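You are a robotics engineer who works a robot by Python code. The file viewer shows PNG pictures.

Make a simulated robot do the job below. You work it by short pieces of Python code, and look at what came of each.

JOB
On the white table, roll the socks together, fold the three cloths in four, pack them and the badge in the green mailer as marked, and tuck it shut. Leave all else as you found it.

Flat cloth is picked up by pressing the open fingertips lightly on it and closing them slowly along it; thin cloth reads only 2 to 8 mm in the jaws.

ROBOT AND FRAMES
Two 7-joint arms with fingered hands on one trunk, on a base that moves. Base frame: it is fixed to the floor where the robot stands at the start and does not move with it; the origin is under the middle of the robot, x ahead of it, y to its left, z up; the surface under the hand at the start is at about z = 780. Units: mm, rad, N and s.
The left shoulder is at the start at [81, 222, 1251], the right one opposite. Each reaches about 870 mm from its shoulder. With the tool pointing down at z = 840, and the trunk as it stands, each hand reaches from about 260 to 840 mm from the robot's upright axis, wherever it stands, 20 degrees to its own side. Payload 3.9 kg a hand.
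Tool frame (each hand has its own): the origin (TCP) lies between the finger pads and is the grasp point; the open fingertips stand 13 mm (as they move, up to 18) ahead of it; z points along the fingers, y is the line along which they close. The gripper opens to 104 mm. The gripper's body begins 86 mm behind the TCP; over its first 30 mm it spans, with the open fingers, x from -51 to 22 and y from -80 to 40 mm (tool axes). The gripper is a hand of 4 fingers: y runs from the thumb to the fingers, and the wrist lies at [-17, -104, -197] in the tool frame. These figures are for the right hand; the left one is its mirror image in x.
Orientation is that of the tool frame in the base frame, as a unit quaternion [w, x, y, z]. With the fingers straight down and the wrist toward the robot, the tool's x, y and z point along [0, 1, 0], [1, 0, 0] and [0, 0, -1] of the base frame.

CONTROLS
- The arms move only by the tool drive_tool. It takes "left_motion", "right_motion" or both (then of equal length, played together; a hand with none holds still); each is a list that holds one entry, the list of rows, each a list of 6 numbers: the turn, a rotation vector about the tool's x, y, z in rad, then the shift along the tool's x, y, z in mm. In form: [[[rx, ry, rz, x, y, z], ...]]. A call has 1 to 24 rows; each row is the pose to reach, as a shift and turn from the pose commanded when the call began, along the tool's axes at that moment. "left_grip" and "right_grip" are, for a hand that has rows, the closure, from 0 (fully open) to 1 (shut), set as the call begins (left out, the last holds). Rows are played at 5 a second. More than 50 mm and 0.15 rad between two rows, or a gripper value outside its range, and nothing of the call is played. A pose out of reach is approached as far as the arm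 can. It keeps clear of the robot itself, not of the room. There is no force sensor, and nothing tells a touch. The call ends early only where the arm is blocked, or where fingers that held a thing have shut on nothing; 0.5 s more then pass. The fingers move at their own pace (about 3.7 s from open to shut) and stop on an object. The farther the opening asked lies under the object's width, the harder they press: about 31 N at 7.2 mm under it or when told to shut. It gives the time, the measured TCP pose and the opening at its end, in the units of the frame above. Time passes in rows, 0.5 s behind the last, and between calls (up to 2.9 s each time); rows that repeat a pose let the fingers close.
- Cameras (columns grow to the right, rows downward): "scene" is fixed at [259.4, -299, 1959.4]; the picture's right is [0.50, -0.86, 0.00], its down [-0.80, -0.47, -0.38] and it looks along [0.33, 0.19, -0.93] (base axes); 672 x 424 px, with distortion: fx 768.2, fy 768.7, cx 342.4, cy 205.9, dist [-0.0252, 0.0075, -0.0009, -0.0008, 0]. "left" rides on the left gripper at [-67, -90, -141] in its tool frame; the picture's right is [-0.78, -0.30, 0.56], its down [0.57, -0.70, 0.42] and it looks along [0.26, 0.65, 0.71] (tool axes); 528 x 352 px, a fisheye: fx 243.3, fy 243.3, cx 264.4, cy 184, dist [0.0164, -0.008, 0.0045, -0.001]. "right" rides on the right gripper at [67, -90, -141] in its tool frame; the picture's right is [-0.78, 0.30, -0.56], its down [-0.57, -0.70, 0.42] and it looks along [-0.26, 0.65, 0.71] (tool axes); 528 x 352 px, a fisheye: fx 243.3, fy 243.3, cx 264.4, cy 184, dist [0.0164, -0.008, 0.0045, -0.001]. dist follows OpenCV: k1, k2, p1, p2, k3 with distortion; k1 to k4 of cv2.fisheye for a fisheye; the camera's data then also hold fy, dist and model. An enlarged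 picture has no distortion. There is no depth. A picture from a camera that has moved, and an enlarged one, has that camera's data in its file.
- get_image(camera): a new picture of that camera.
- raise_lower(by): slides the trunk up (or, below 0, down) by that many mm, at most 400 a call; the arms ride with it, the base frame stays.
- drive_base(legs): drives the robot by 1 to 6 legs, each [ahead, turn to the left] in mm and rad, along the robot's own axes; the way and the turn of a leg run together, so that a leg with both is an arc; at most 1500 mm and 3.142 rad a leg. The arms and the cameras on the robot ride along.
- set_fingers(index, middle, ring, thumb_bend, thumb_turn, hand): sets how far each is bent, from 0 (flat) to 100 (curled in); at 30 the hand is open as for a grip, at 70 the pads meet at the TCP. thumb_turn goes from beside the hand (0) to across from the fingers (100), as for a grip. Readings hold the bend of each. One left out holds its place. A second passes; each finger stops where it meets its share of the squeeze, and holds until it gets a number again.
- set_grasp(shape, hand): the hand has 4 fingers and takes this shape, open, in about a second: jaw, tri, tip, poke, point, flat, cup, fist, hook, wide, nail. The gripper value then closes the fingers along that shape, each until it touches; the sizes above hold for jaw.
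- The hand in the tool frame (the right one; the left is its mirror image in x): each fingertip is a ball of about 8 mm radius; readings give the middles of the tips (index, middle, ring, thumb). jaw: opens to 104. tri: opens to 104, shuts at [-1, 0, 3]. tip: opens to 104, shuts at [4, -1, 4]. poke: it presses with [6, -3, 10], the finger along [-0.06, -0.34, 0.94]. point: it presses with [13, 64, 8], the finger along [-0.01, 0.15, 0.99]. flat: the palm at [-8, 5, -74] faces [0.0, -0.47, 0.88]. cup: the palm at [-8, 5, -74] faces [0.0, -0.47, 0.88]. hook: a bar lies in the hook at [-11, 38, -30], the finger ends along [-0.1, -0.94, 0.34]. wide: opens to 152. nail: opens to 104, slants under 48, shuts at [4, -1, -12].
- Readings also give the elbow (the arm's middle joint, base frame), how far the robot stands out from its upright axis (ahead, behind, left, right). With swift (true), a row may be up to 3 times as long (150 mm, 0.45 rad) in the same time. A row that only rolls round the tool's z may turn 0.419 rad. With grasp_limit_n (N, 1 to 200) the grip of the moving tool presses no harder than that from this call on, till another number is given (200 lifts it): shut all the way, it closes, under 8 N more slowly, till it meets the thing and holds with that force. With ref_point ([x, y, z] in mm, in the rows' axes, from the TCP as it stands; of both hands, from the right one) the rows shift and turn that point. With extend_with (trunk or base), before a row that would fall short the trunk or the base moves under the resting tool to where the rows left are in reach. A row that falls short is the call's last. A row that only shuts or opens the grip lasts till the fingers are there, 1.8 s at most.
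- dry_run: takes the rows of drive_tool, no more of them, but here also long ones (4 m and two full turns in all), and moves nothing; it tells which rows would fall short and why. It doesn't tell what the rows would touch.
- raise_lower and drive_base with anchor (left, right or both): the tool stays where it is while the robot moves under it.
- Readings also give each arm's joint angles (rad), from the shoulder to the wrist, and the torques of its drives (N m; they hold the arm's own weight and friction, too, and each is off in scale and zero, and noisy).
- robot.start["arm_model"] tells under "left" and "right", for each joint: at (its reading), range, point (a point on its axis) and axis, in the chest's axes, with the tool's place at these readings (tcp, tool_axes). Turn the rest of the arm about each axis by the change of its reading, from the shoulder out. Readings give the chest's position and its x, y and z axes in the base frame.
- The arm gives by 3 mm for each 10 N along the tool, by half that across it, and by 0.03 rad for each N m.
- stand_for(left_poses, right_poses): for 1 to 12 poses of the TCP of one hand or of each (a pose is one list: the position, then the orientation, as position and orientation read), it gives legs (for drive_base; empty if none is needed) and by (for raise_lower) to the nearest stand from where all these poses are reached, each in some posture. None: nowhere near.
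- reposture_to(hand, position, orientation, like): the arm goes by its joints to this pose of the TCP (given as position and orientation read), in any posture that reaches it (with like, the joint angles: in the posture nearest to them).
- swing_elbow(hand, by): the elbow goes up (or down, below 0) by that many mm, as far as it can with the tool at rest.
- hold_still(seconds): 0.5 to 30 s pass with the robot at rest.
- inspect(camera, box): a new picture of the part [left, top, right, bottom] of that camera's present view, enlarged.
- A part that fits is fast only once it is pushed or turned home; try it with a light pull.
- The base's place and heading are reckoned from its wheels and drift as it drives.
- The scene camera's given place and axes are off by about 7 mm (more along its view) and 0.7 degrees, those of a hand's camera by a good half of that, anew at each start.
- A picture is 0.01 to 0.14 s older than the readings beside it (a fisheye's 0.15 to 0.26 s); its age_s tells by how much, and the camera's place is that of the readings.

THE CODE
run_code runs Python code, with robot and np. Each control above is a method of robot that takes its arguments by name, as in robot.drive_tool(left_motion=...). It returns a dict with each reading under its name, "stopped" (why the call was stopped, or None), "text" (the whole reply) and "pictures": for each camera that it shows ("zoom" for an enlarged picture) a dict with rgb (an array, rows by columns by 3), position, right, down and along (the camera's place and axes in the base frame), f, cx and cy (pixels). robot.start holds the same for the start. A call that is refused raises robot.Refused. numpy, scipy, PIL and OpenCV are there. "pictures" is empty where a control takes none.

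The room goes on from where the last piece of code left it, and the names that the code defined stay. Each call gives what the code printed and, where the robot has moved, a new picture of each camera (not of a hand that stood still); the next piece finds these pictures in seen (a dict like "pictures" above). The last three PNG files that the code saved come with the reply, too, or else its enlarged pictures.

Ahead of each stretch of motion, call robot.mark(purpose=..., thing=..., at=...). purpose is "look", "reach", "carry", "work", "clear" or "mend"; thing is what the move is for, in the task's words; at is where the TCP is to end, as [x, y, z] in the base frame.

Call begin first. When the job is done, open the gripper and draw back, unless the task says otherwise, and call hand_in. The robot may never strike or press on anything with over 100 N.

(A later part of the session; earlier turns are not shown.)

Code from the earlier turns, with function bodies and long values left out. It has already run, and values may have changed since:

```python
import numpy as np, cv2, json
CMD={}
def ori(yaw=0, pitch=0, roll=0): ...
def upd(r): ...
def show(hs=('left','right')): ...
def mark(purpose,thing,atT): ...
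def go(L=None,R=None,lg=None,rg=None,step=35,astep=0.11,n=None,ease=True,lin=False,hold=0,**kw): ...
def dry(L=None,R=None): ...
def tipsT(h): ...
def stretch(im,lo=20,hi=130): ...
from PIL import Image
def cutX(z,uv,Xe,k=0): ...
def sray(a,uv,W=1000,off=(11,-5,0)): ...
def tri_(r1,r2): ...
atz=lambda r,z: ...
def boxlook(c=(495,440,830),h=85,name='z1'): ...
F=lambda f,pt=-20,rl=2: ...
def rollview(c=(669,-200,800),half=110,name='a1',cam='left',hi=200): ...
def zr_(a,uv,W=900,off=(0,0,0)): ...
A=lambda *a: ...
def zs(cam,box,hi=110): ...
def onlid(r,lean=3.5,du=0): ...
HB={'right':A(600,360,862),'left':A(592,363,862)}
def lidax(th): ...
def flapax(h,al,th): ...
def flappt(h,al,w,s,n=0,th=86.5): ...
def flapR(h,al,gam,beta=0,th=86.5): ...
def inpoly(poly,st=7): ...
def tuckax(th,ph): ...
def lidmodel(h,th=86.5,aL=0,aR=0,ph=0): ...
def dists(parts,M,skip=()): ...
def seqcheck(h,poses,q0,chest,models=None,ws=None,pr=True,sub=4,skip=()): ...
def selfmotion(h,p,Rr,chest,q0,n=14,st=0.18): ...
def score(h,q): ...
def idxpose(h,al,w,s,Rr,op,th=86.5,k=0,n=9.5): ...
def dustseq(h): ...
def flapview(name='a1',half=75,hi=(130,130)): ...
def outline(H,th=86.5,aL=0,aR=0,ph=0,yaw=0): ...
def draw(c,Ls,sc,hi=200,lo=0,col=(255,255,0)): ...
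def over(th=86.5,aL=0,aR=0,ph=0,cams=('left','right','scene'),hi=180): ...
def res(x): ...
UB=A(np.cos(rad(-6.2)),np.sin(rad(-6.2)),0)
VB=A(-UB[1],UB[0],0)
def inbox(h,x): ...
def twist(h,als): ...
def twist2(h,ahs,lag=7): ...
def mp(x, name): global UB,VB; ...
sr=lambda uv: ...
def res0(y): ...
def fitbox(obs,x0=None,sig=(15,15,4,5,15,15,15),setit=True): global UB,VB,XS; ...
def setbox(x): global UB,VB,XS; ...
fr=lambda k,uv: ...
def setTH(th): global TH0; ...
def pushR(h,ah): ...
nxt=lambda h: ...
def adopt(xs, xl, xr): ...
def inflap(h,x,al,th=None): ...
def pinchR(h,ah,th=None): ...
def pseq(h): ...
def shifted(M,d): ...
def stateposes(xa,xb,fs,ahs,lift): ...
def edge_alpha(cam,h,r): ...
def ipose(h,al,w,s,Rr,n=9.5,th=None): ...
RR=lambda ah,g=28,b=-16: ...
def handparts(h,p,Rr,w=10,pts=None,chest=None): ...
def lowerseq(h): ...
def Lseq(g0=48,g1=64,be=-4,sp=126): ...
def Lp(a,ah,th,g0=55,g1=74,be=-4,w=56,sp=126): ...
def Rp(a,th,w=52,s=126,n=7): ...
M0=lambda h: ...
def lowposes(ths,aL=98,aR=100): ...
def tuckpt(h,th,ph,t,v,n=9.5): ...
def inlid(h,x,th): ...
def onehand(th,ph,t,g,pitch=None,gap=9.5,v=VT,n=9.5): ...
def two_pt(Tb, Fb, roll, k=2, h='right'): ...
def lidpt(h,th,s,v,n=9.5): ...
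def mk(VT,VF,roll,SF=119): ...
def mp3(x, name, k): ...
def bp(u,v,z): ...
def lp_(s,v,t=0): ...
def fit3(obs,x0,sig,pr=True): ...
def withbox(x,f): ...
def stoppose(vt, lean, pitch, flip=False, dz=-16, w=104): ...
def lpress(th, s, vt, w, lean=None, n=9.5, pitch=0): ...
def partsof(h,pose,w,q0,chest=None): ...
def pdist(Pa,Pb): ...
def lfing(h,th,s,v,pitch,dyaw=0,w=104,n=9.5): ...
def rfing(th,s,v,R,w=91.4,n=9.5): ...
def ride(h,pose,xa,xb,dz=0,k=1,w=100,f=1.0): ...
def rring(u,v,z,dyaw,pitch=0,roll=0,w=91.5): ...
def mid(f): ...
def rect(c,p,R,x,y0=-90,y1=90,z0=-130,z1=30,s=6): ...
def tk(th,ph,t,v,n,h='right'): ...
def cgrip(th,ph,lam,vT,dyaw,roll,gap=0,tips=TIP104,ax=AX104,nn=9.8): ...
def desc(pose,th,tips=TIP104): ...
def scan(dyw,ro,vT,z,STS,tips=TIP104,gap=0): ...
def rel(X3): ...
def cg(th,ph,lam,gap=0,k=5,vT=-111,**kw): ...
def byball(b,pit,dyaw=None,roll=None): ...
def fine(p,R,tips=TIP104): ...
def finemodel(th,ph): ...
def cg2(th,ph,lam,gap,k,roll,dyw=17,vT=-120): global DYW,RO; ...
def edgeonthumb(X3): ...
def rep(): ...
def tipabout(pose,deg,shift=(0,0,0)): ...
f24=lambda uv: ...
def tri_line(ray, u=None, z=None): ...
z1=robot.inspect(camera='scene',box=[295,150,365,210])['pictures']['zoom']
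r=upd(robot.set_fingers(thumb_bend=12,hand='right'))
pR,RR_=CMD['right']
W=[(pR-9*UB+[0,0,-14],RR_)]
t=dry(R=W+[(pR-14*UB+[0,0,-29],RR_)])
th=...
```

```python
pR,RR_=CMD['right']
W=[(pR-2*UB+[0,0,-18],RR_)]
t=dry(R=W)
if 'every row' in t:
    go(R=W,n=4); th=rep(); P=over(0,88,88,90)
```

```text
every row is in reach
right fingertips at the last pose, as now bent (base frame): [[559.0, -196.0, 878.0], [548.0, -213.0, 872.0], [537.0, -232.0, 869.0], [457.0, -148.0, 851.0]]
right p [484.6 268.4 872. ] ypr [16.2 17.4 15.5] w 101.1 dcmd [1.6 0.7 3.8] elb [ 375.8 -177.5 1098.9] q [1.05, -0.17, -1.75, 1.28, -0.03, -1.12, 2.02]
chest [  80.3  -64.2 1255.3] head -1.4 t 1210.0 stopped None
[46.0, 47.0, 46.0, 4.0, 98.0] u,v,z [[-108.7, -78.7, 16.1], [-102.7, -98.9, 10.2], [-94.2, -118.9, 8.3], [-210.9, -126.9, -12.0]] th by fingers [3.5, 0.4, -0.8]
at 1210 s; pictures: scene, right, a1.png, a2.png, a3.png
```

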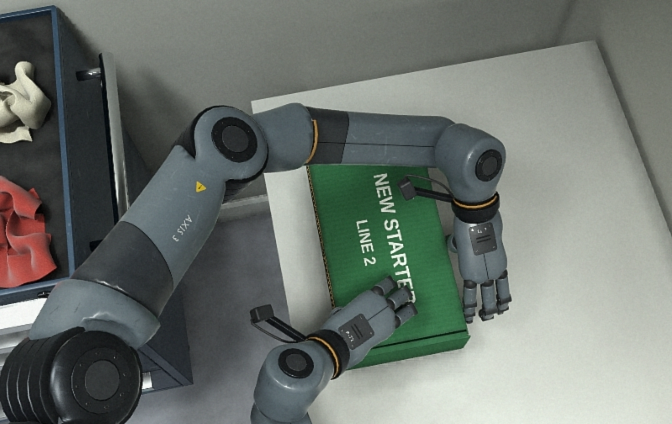

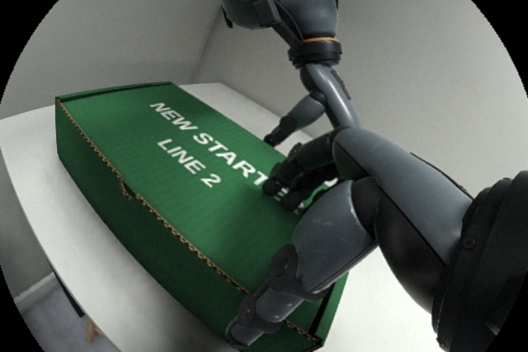

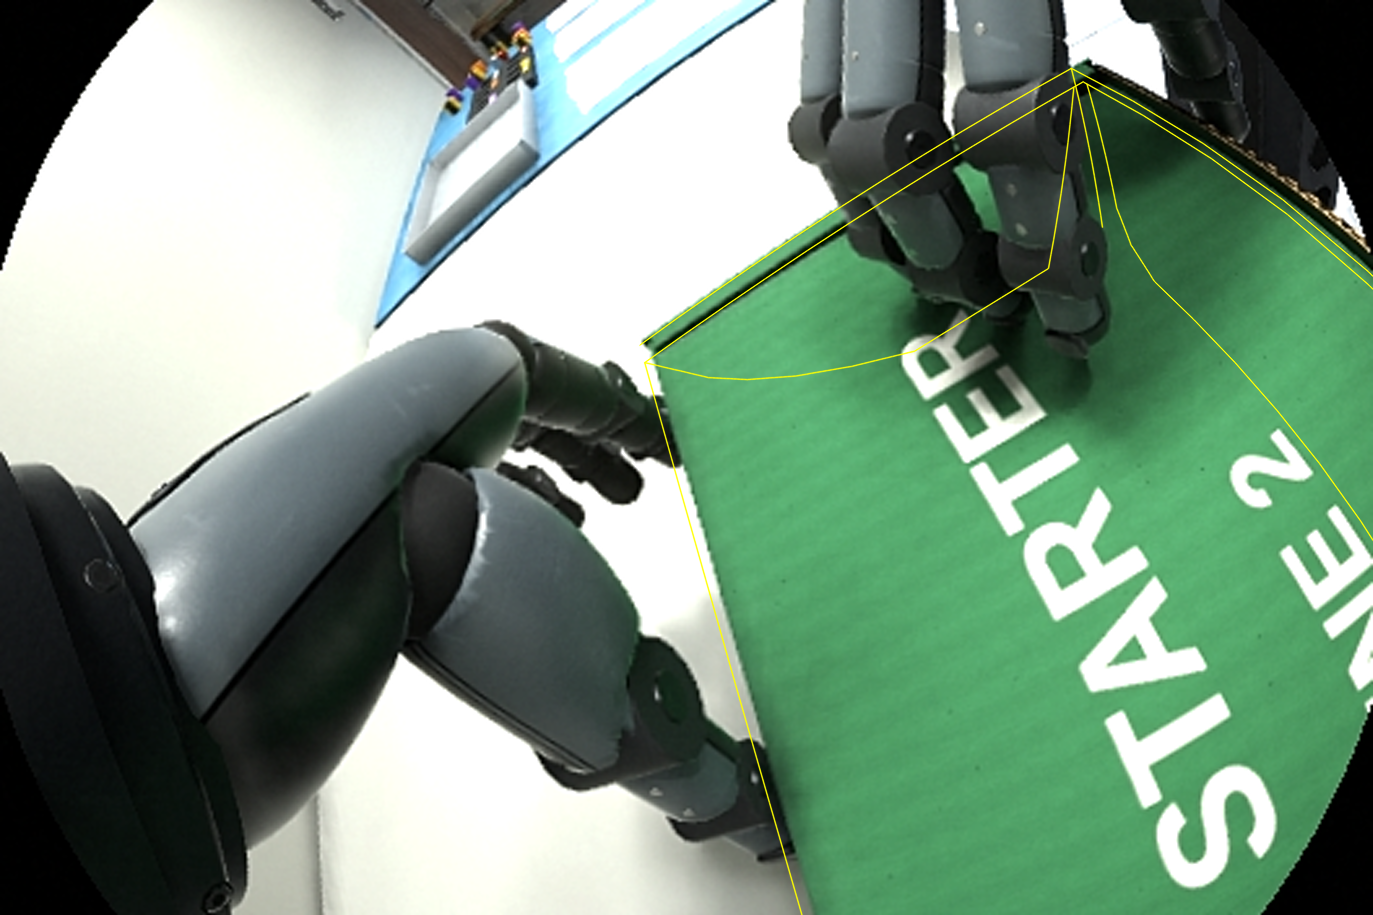

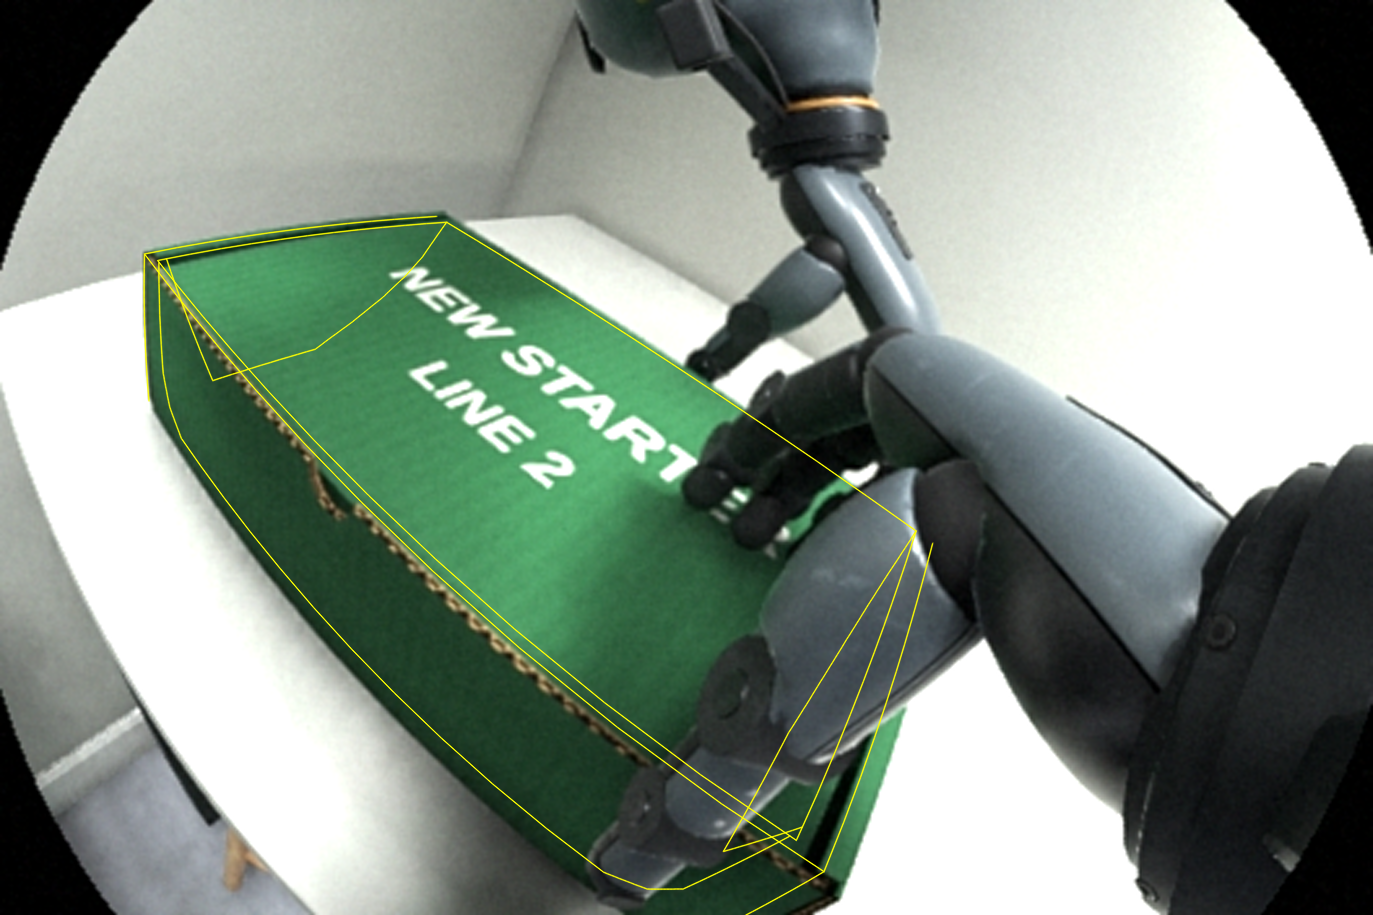

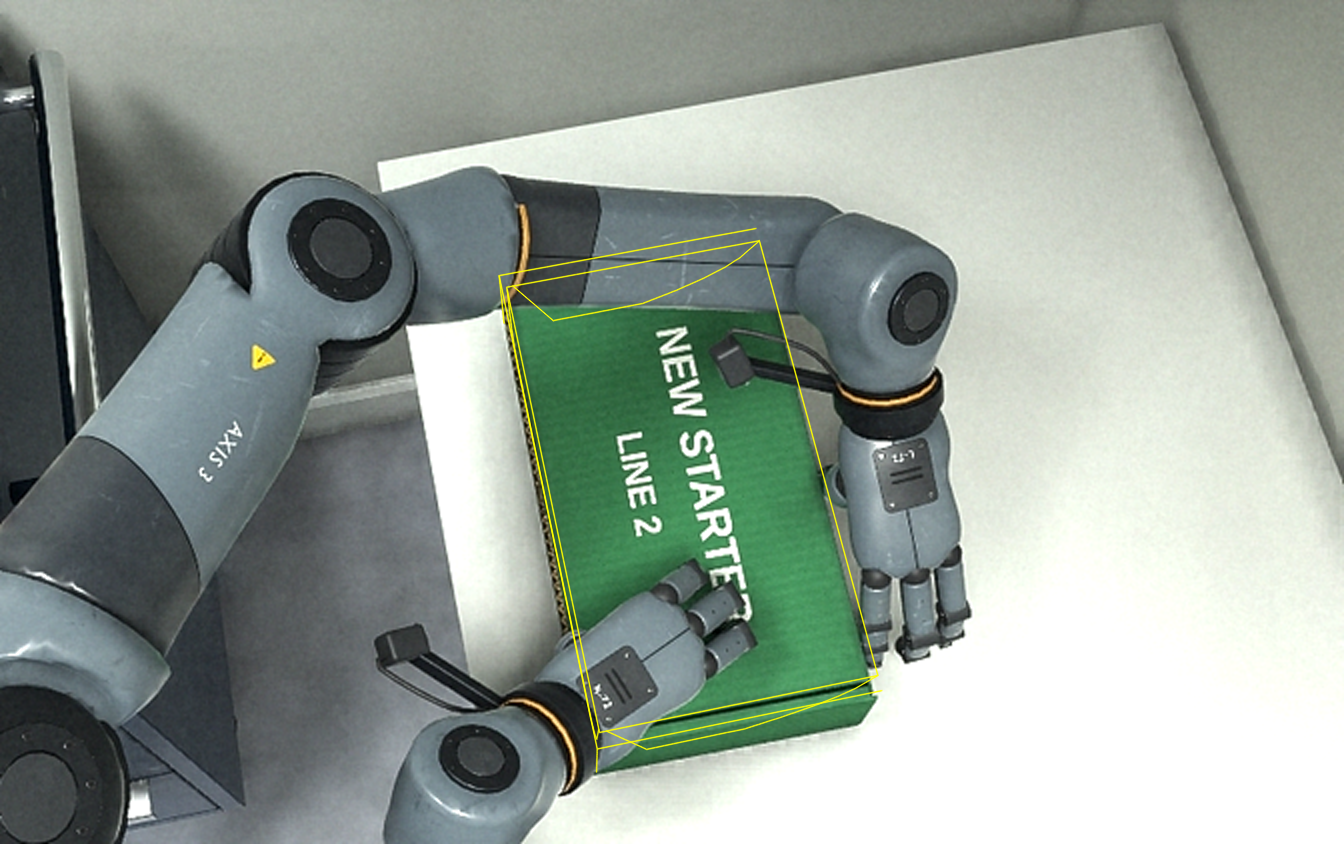

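```python
print(CMD)
print(UB,VB,HB)
show(['left','right'])
```

```text
{'left': (array([630.9, 287.1, 850.2]), array([[ 1. ,  0.1,  0. ],
       [ 0.1, -1. ,  0. ],
       [ 0. ,  0. , -1. ]])), 'right': (array([482.9, 267.6, 868.2]), array([[-0.3,  0.9,  0.2],
       [ 0.9,  0.3,  0.3],
       [ 0.3,  0.3, -0.9]]))}
[ 1. -0.  0.] [0. 1. 0.] {'right': array([628. , 366.2, 865. ]), 'left': array([619. , 363.4, 865.5]), 'scene': array([629.6, 378.3, 855.2])}
left p [631.4 285.5 851.6] ypr [-86.    0.   -0.1] w 103.6 dcmd [ 0.4 -1.6  1.4] elb [ 326.6  389.3 1187. ] q [0.78, 1.18, -1.28, 0.99, -0.73, 1.14, 1.23]
right p [484.6 268.4 872. ] ypr [16.2 17.4 15.5] w 101.1 dcmd [1.6 0.7 3.8] elb [ 375.8 -177.5 1098.9] q [1.05, -0.17, -1.75, 1.28, -0.03, -1.12, 2.02]
chest [  80.3  -64.2 1255.3] head -1.4 t 1210.0 stopped None
at 1210 s; pictures: none, as the robot has not moved
```

```python
pR,RR_=CMD['right']; pL,RL_=CMD['left']
WR=[(pR+[-3,0,18],RR_),(pR+[-10,-5,55],RR_),(np.array([460,200,965.]),ori(18,12,12)),(np.array([450,90,990.]),ori(18,5,5))]
WL=[(pL+UB*7+[0,0,8],RL_),(pL+UB*10+[0,0,55],RL_),(np.array([620,330,965.]),ori(-72,0,0)),(np.array([540,440,1000.]),ori(-48,0,0))]
dry(WL,WR)
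```

```text
every row is in reach
left fingertips at the last pose, as now bent (base frame): [[669.0, -172.0, 998.0], [691.0, -175.0, 996.0], [715.0, -177.0, 1000.0], [694.0, -54.0, 999.0]]
right fingertips at the last pose, as now bent (base frame): [[405.0, -289.0, 990.0], [392.0, -306.0, 988.0], [383.0, -326.0, 989.0], [299.0, -241.0, 988.0]]
at 1210 s; pictures: scene
```

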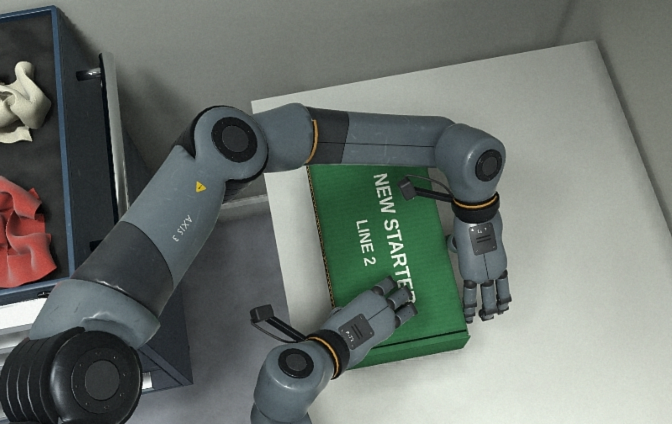

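```python
mark('clear','green mailer',WR[1][0])
go(L=WL[:2],R=WR[:2],step=22)
show()
```

```text
left p [641.9 286.3 906.1] ypr [-86.1   0.2  -0.2] w 100.7 dcmd [ 1.  -0.6  0.9] elb [ 326.3  396.3 1213.9] q [0.85, 1.25, -1.26, 1.05, -0.74, 1.2, 1.3]
right p [474.3 263.  922.5] ypr [16.2 16.7 15.9] w 101.0 dcmd [ 1.4  0.3 -0.7] elb [ 399.7 -186.2 1129. ] q [1.17, -0.1, -1.7, 1.48, 0.07, -1.23, 2.02]
chest [  81.1  -63.  1257. ] head -1.4 t 1211.9 stopped None
left p [641.9 286.3 906.1] ypr [-86.1   0.2  -0.2] w 100.7 dcmd [ 1.  -0.6  0.9] elb [ 326.3  396.3 1213.9] q [0.85, 1.25, -1.26, 1.05, -0.74, 1.2, 1.3]
right p [474.3 263.  922.5] ypr [16.2 16.7 15.9] w 101.0 dcmd [ 1.4  0.3 -0.7] elb [ 399.7 -186.2 1129. ] q [1.17, -0.1, -1.7, 1.48, 0.07, -1.23, 2.02]
chest [  81.1  -63.  1257. ] head -1.4 t 1211.9 stopped None
at 1212 s; pictures: scene, right, left
```

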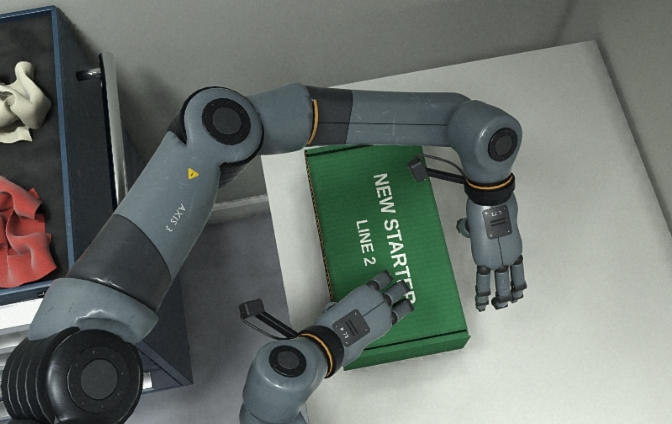

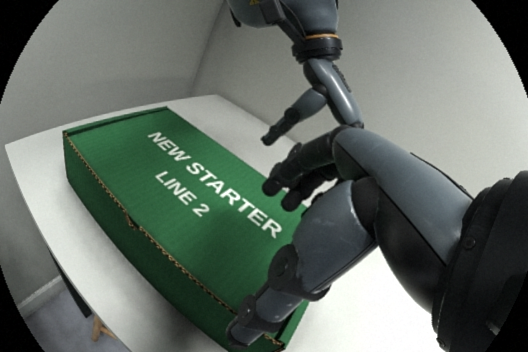

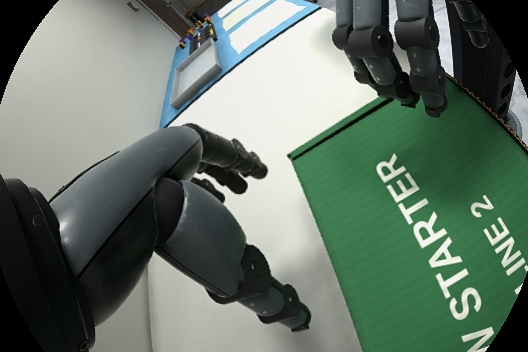

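```python
from PIL import Image
z1=robot.inspect(camera='right',box=[40,90,280,350])['pictures']['zoom']['rgb']
z2=robot.inspect(camera='scene',box=[270,120,500,390])['pictures']['zoom']['rgb']
z3=robot.inspect(camera='left',box=[270,50,528,260])['pictures']['zoom']['rgb']
for i,z in enumerate((z1,z2,z3)): Image.fromarray(z).save(f'a{i+1}.png')
```

```text
at 1212 s; pictures: a1.png, a2.png, a3.png
```

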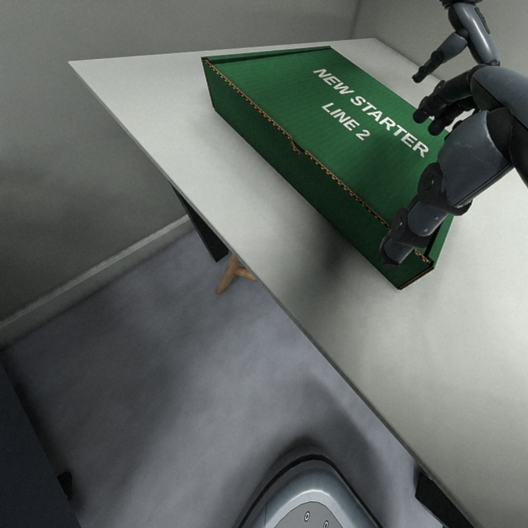

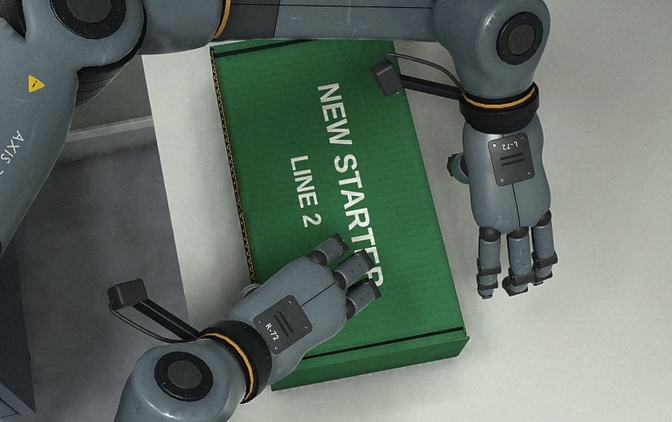

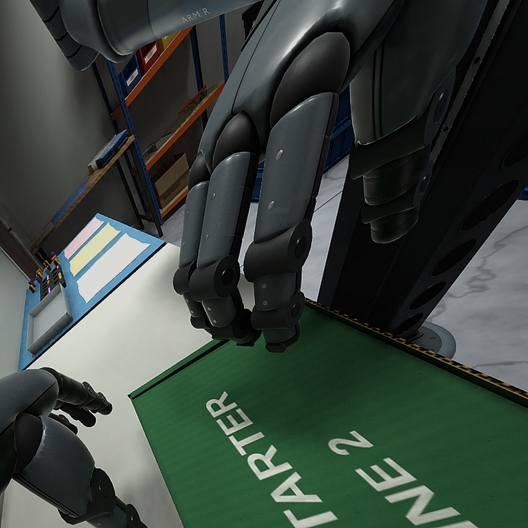

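```python
z1=robot.inspect(camera='right',box=[50,95,190,190])['pictures']['zoom']['rgb']
z2=robot.inspect(camera='right',box=[90,180,240,310])['pictures']['zoom']['rgb']
z3=robot.inspect(camera='left',box=[280,80,400,180])['pictures']['zoom']['rgb']
for i,z in enumerate((z1,z2,z3)): Image.fromarray(np.clip((z/255.)**0.7*255,0,255).astype(np.uint8)).save(f'a{i+1}.png')
```

```text
at 1212 s; pictures: a1.png, a2.png, a3.png
```

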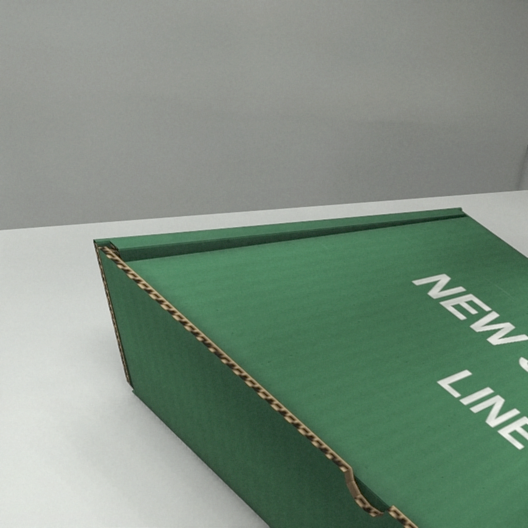

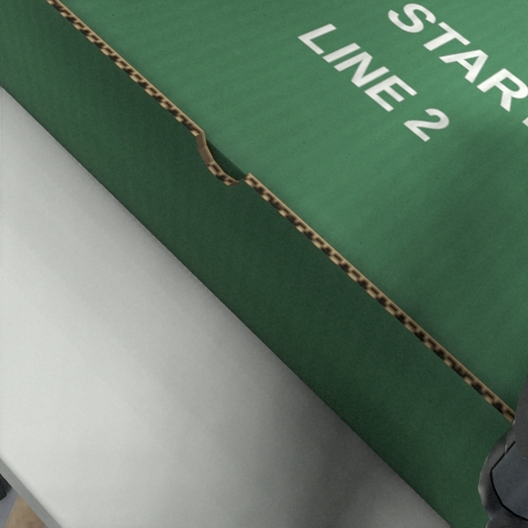

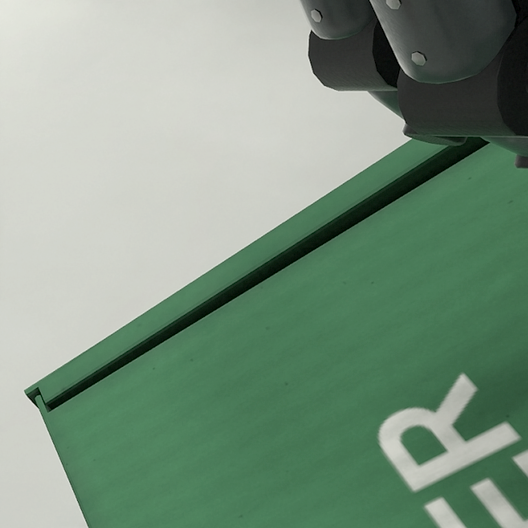

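```python
mark('clear','green mailer',WR[3][0])
go(L=WL[2:],R=WR[2:],lg=0,rg=0,step=38)
show()
```

```text
left p [ 540.5  440.2 1000. ] ypr [-47.8   0.2  -0.1] w 100.7 dcmd [0.5 0.2 0. ] elb [ 184.4  433.6 1345.2] q [0.52, 1.95, -1.23, 1.52, -0.25, 0.87, 1.43]
right p [450.5  90.1 989.3] ypr [18.1  5.2  5.1] w 96.5 dcmd [ 0.5  0.1 -0.7] elb [ 437.5 -317.5 1175.1] q [1.23, 0.39, -1.57, 2.2, 0.39, -1.54, 1.8]
chest [  81.1  -63.  1256.2] head -1.4 t 1214.0 stopped None
left p [ 540.5  440.2 1000. ] ypr [-47.8   0.2  -0.1] w 100.7 dcmd [0.5 0.2 0. ] elb [ 184.4  433.6 1345.2] q [0.52, 1.95, -1.23, 1.52, -0.25, 0.87, 1.43]
right p [450.5  90.1 989.3] ypr [18.1  5.2  5.1] w 96.5 dcmd [ 0.5  0.1 -0.7] elb [ 437.5 -317.5 1175.1] q [1.23, 0.39, -1.57, 2.2, 0.39, -1.54, 1.8]
chest [  81.1  -63.  1256.2] head -1.4 t 1214.0 stopped None
at 1214 s; pictures: scene, right, left
```

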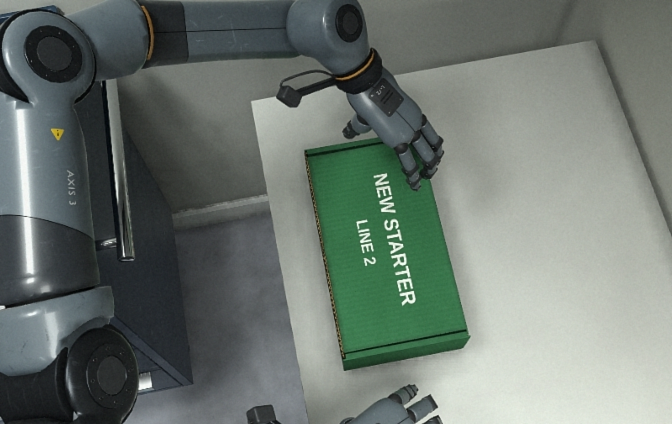

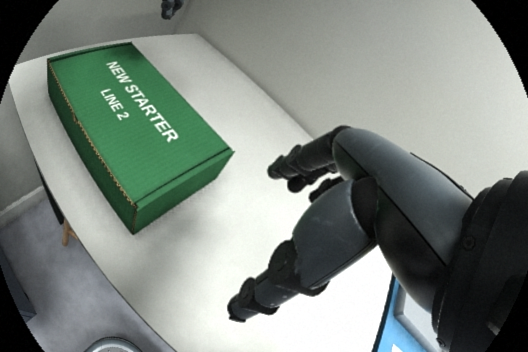

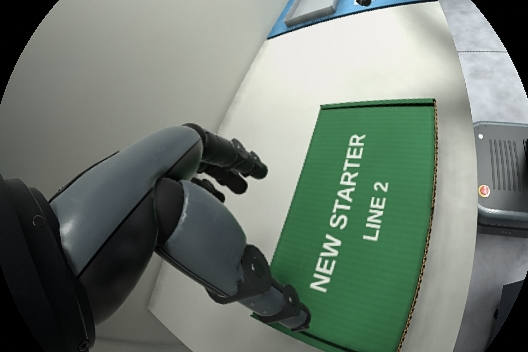

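```python
s0=robot.start['pictures']['scene']['rgb']; s1=robot.get_image(camera='scene')['pictures']['scene']['rgb']
Image.fromarray(np.vstack([s0,s1])).save('a1.png')
z2=robot.inspect(camera='right',box=[35,30,250,245])['pictures']['zoom']['rgb']
z3=robot.inspect(camera='scene',box=[280,120,490,390])['pictures']['zoom']['rgb']
Image.fromarray(np.clip((z2/255.)**0.75*255,0,255).astype(np.uint8)).save('a2.png'); Image.fromarray(z3).save('a3.png')
```

```text
at 1217 s; pictures: a1.png, a2.png, a3.png
```

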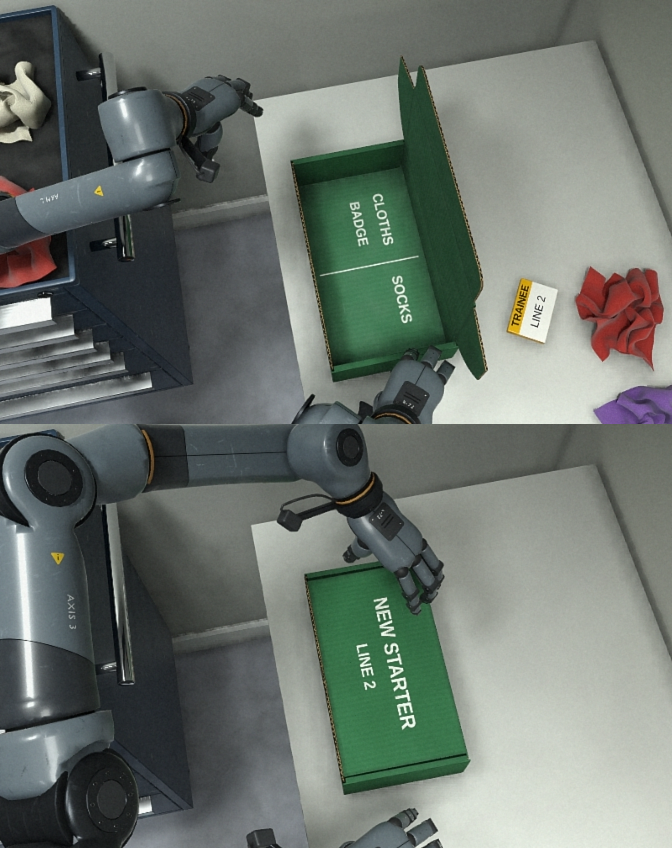

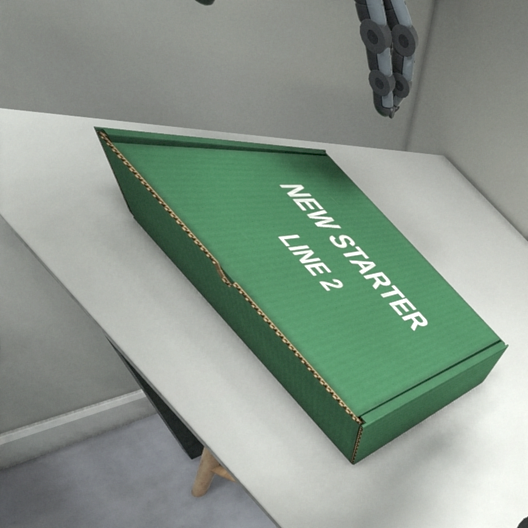

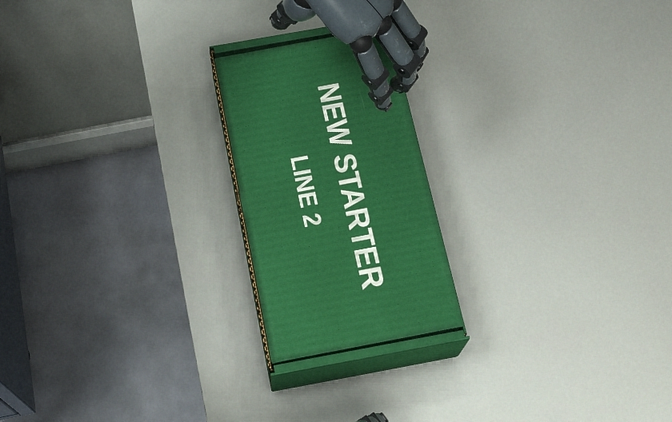

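Request:
hand_in()

```text
Handed in.
```

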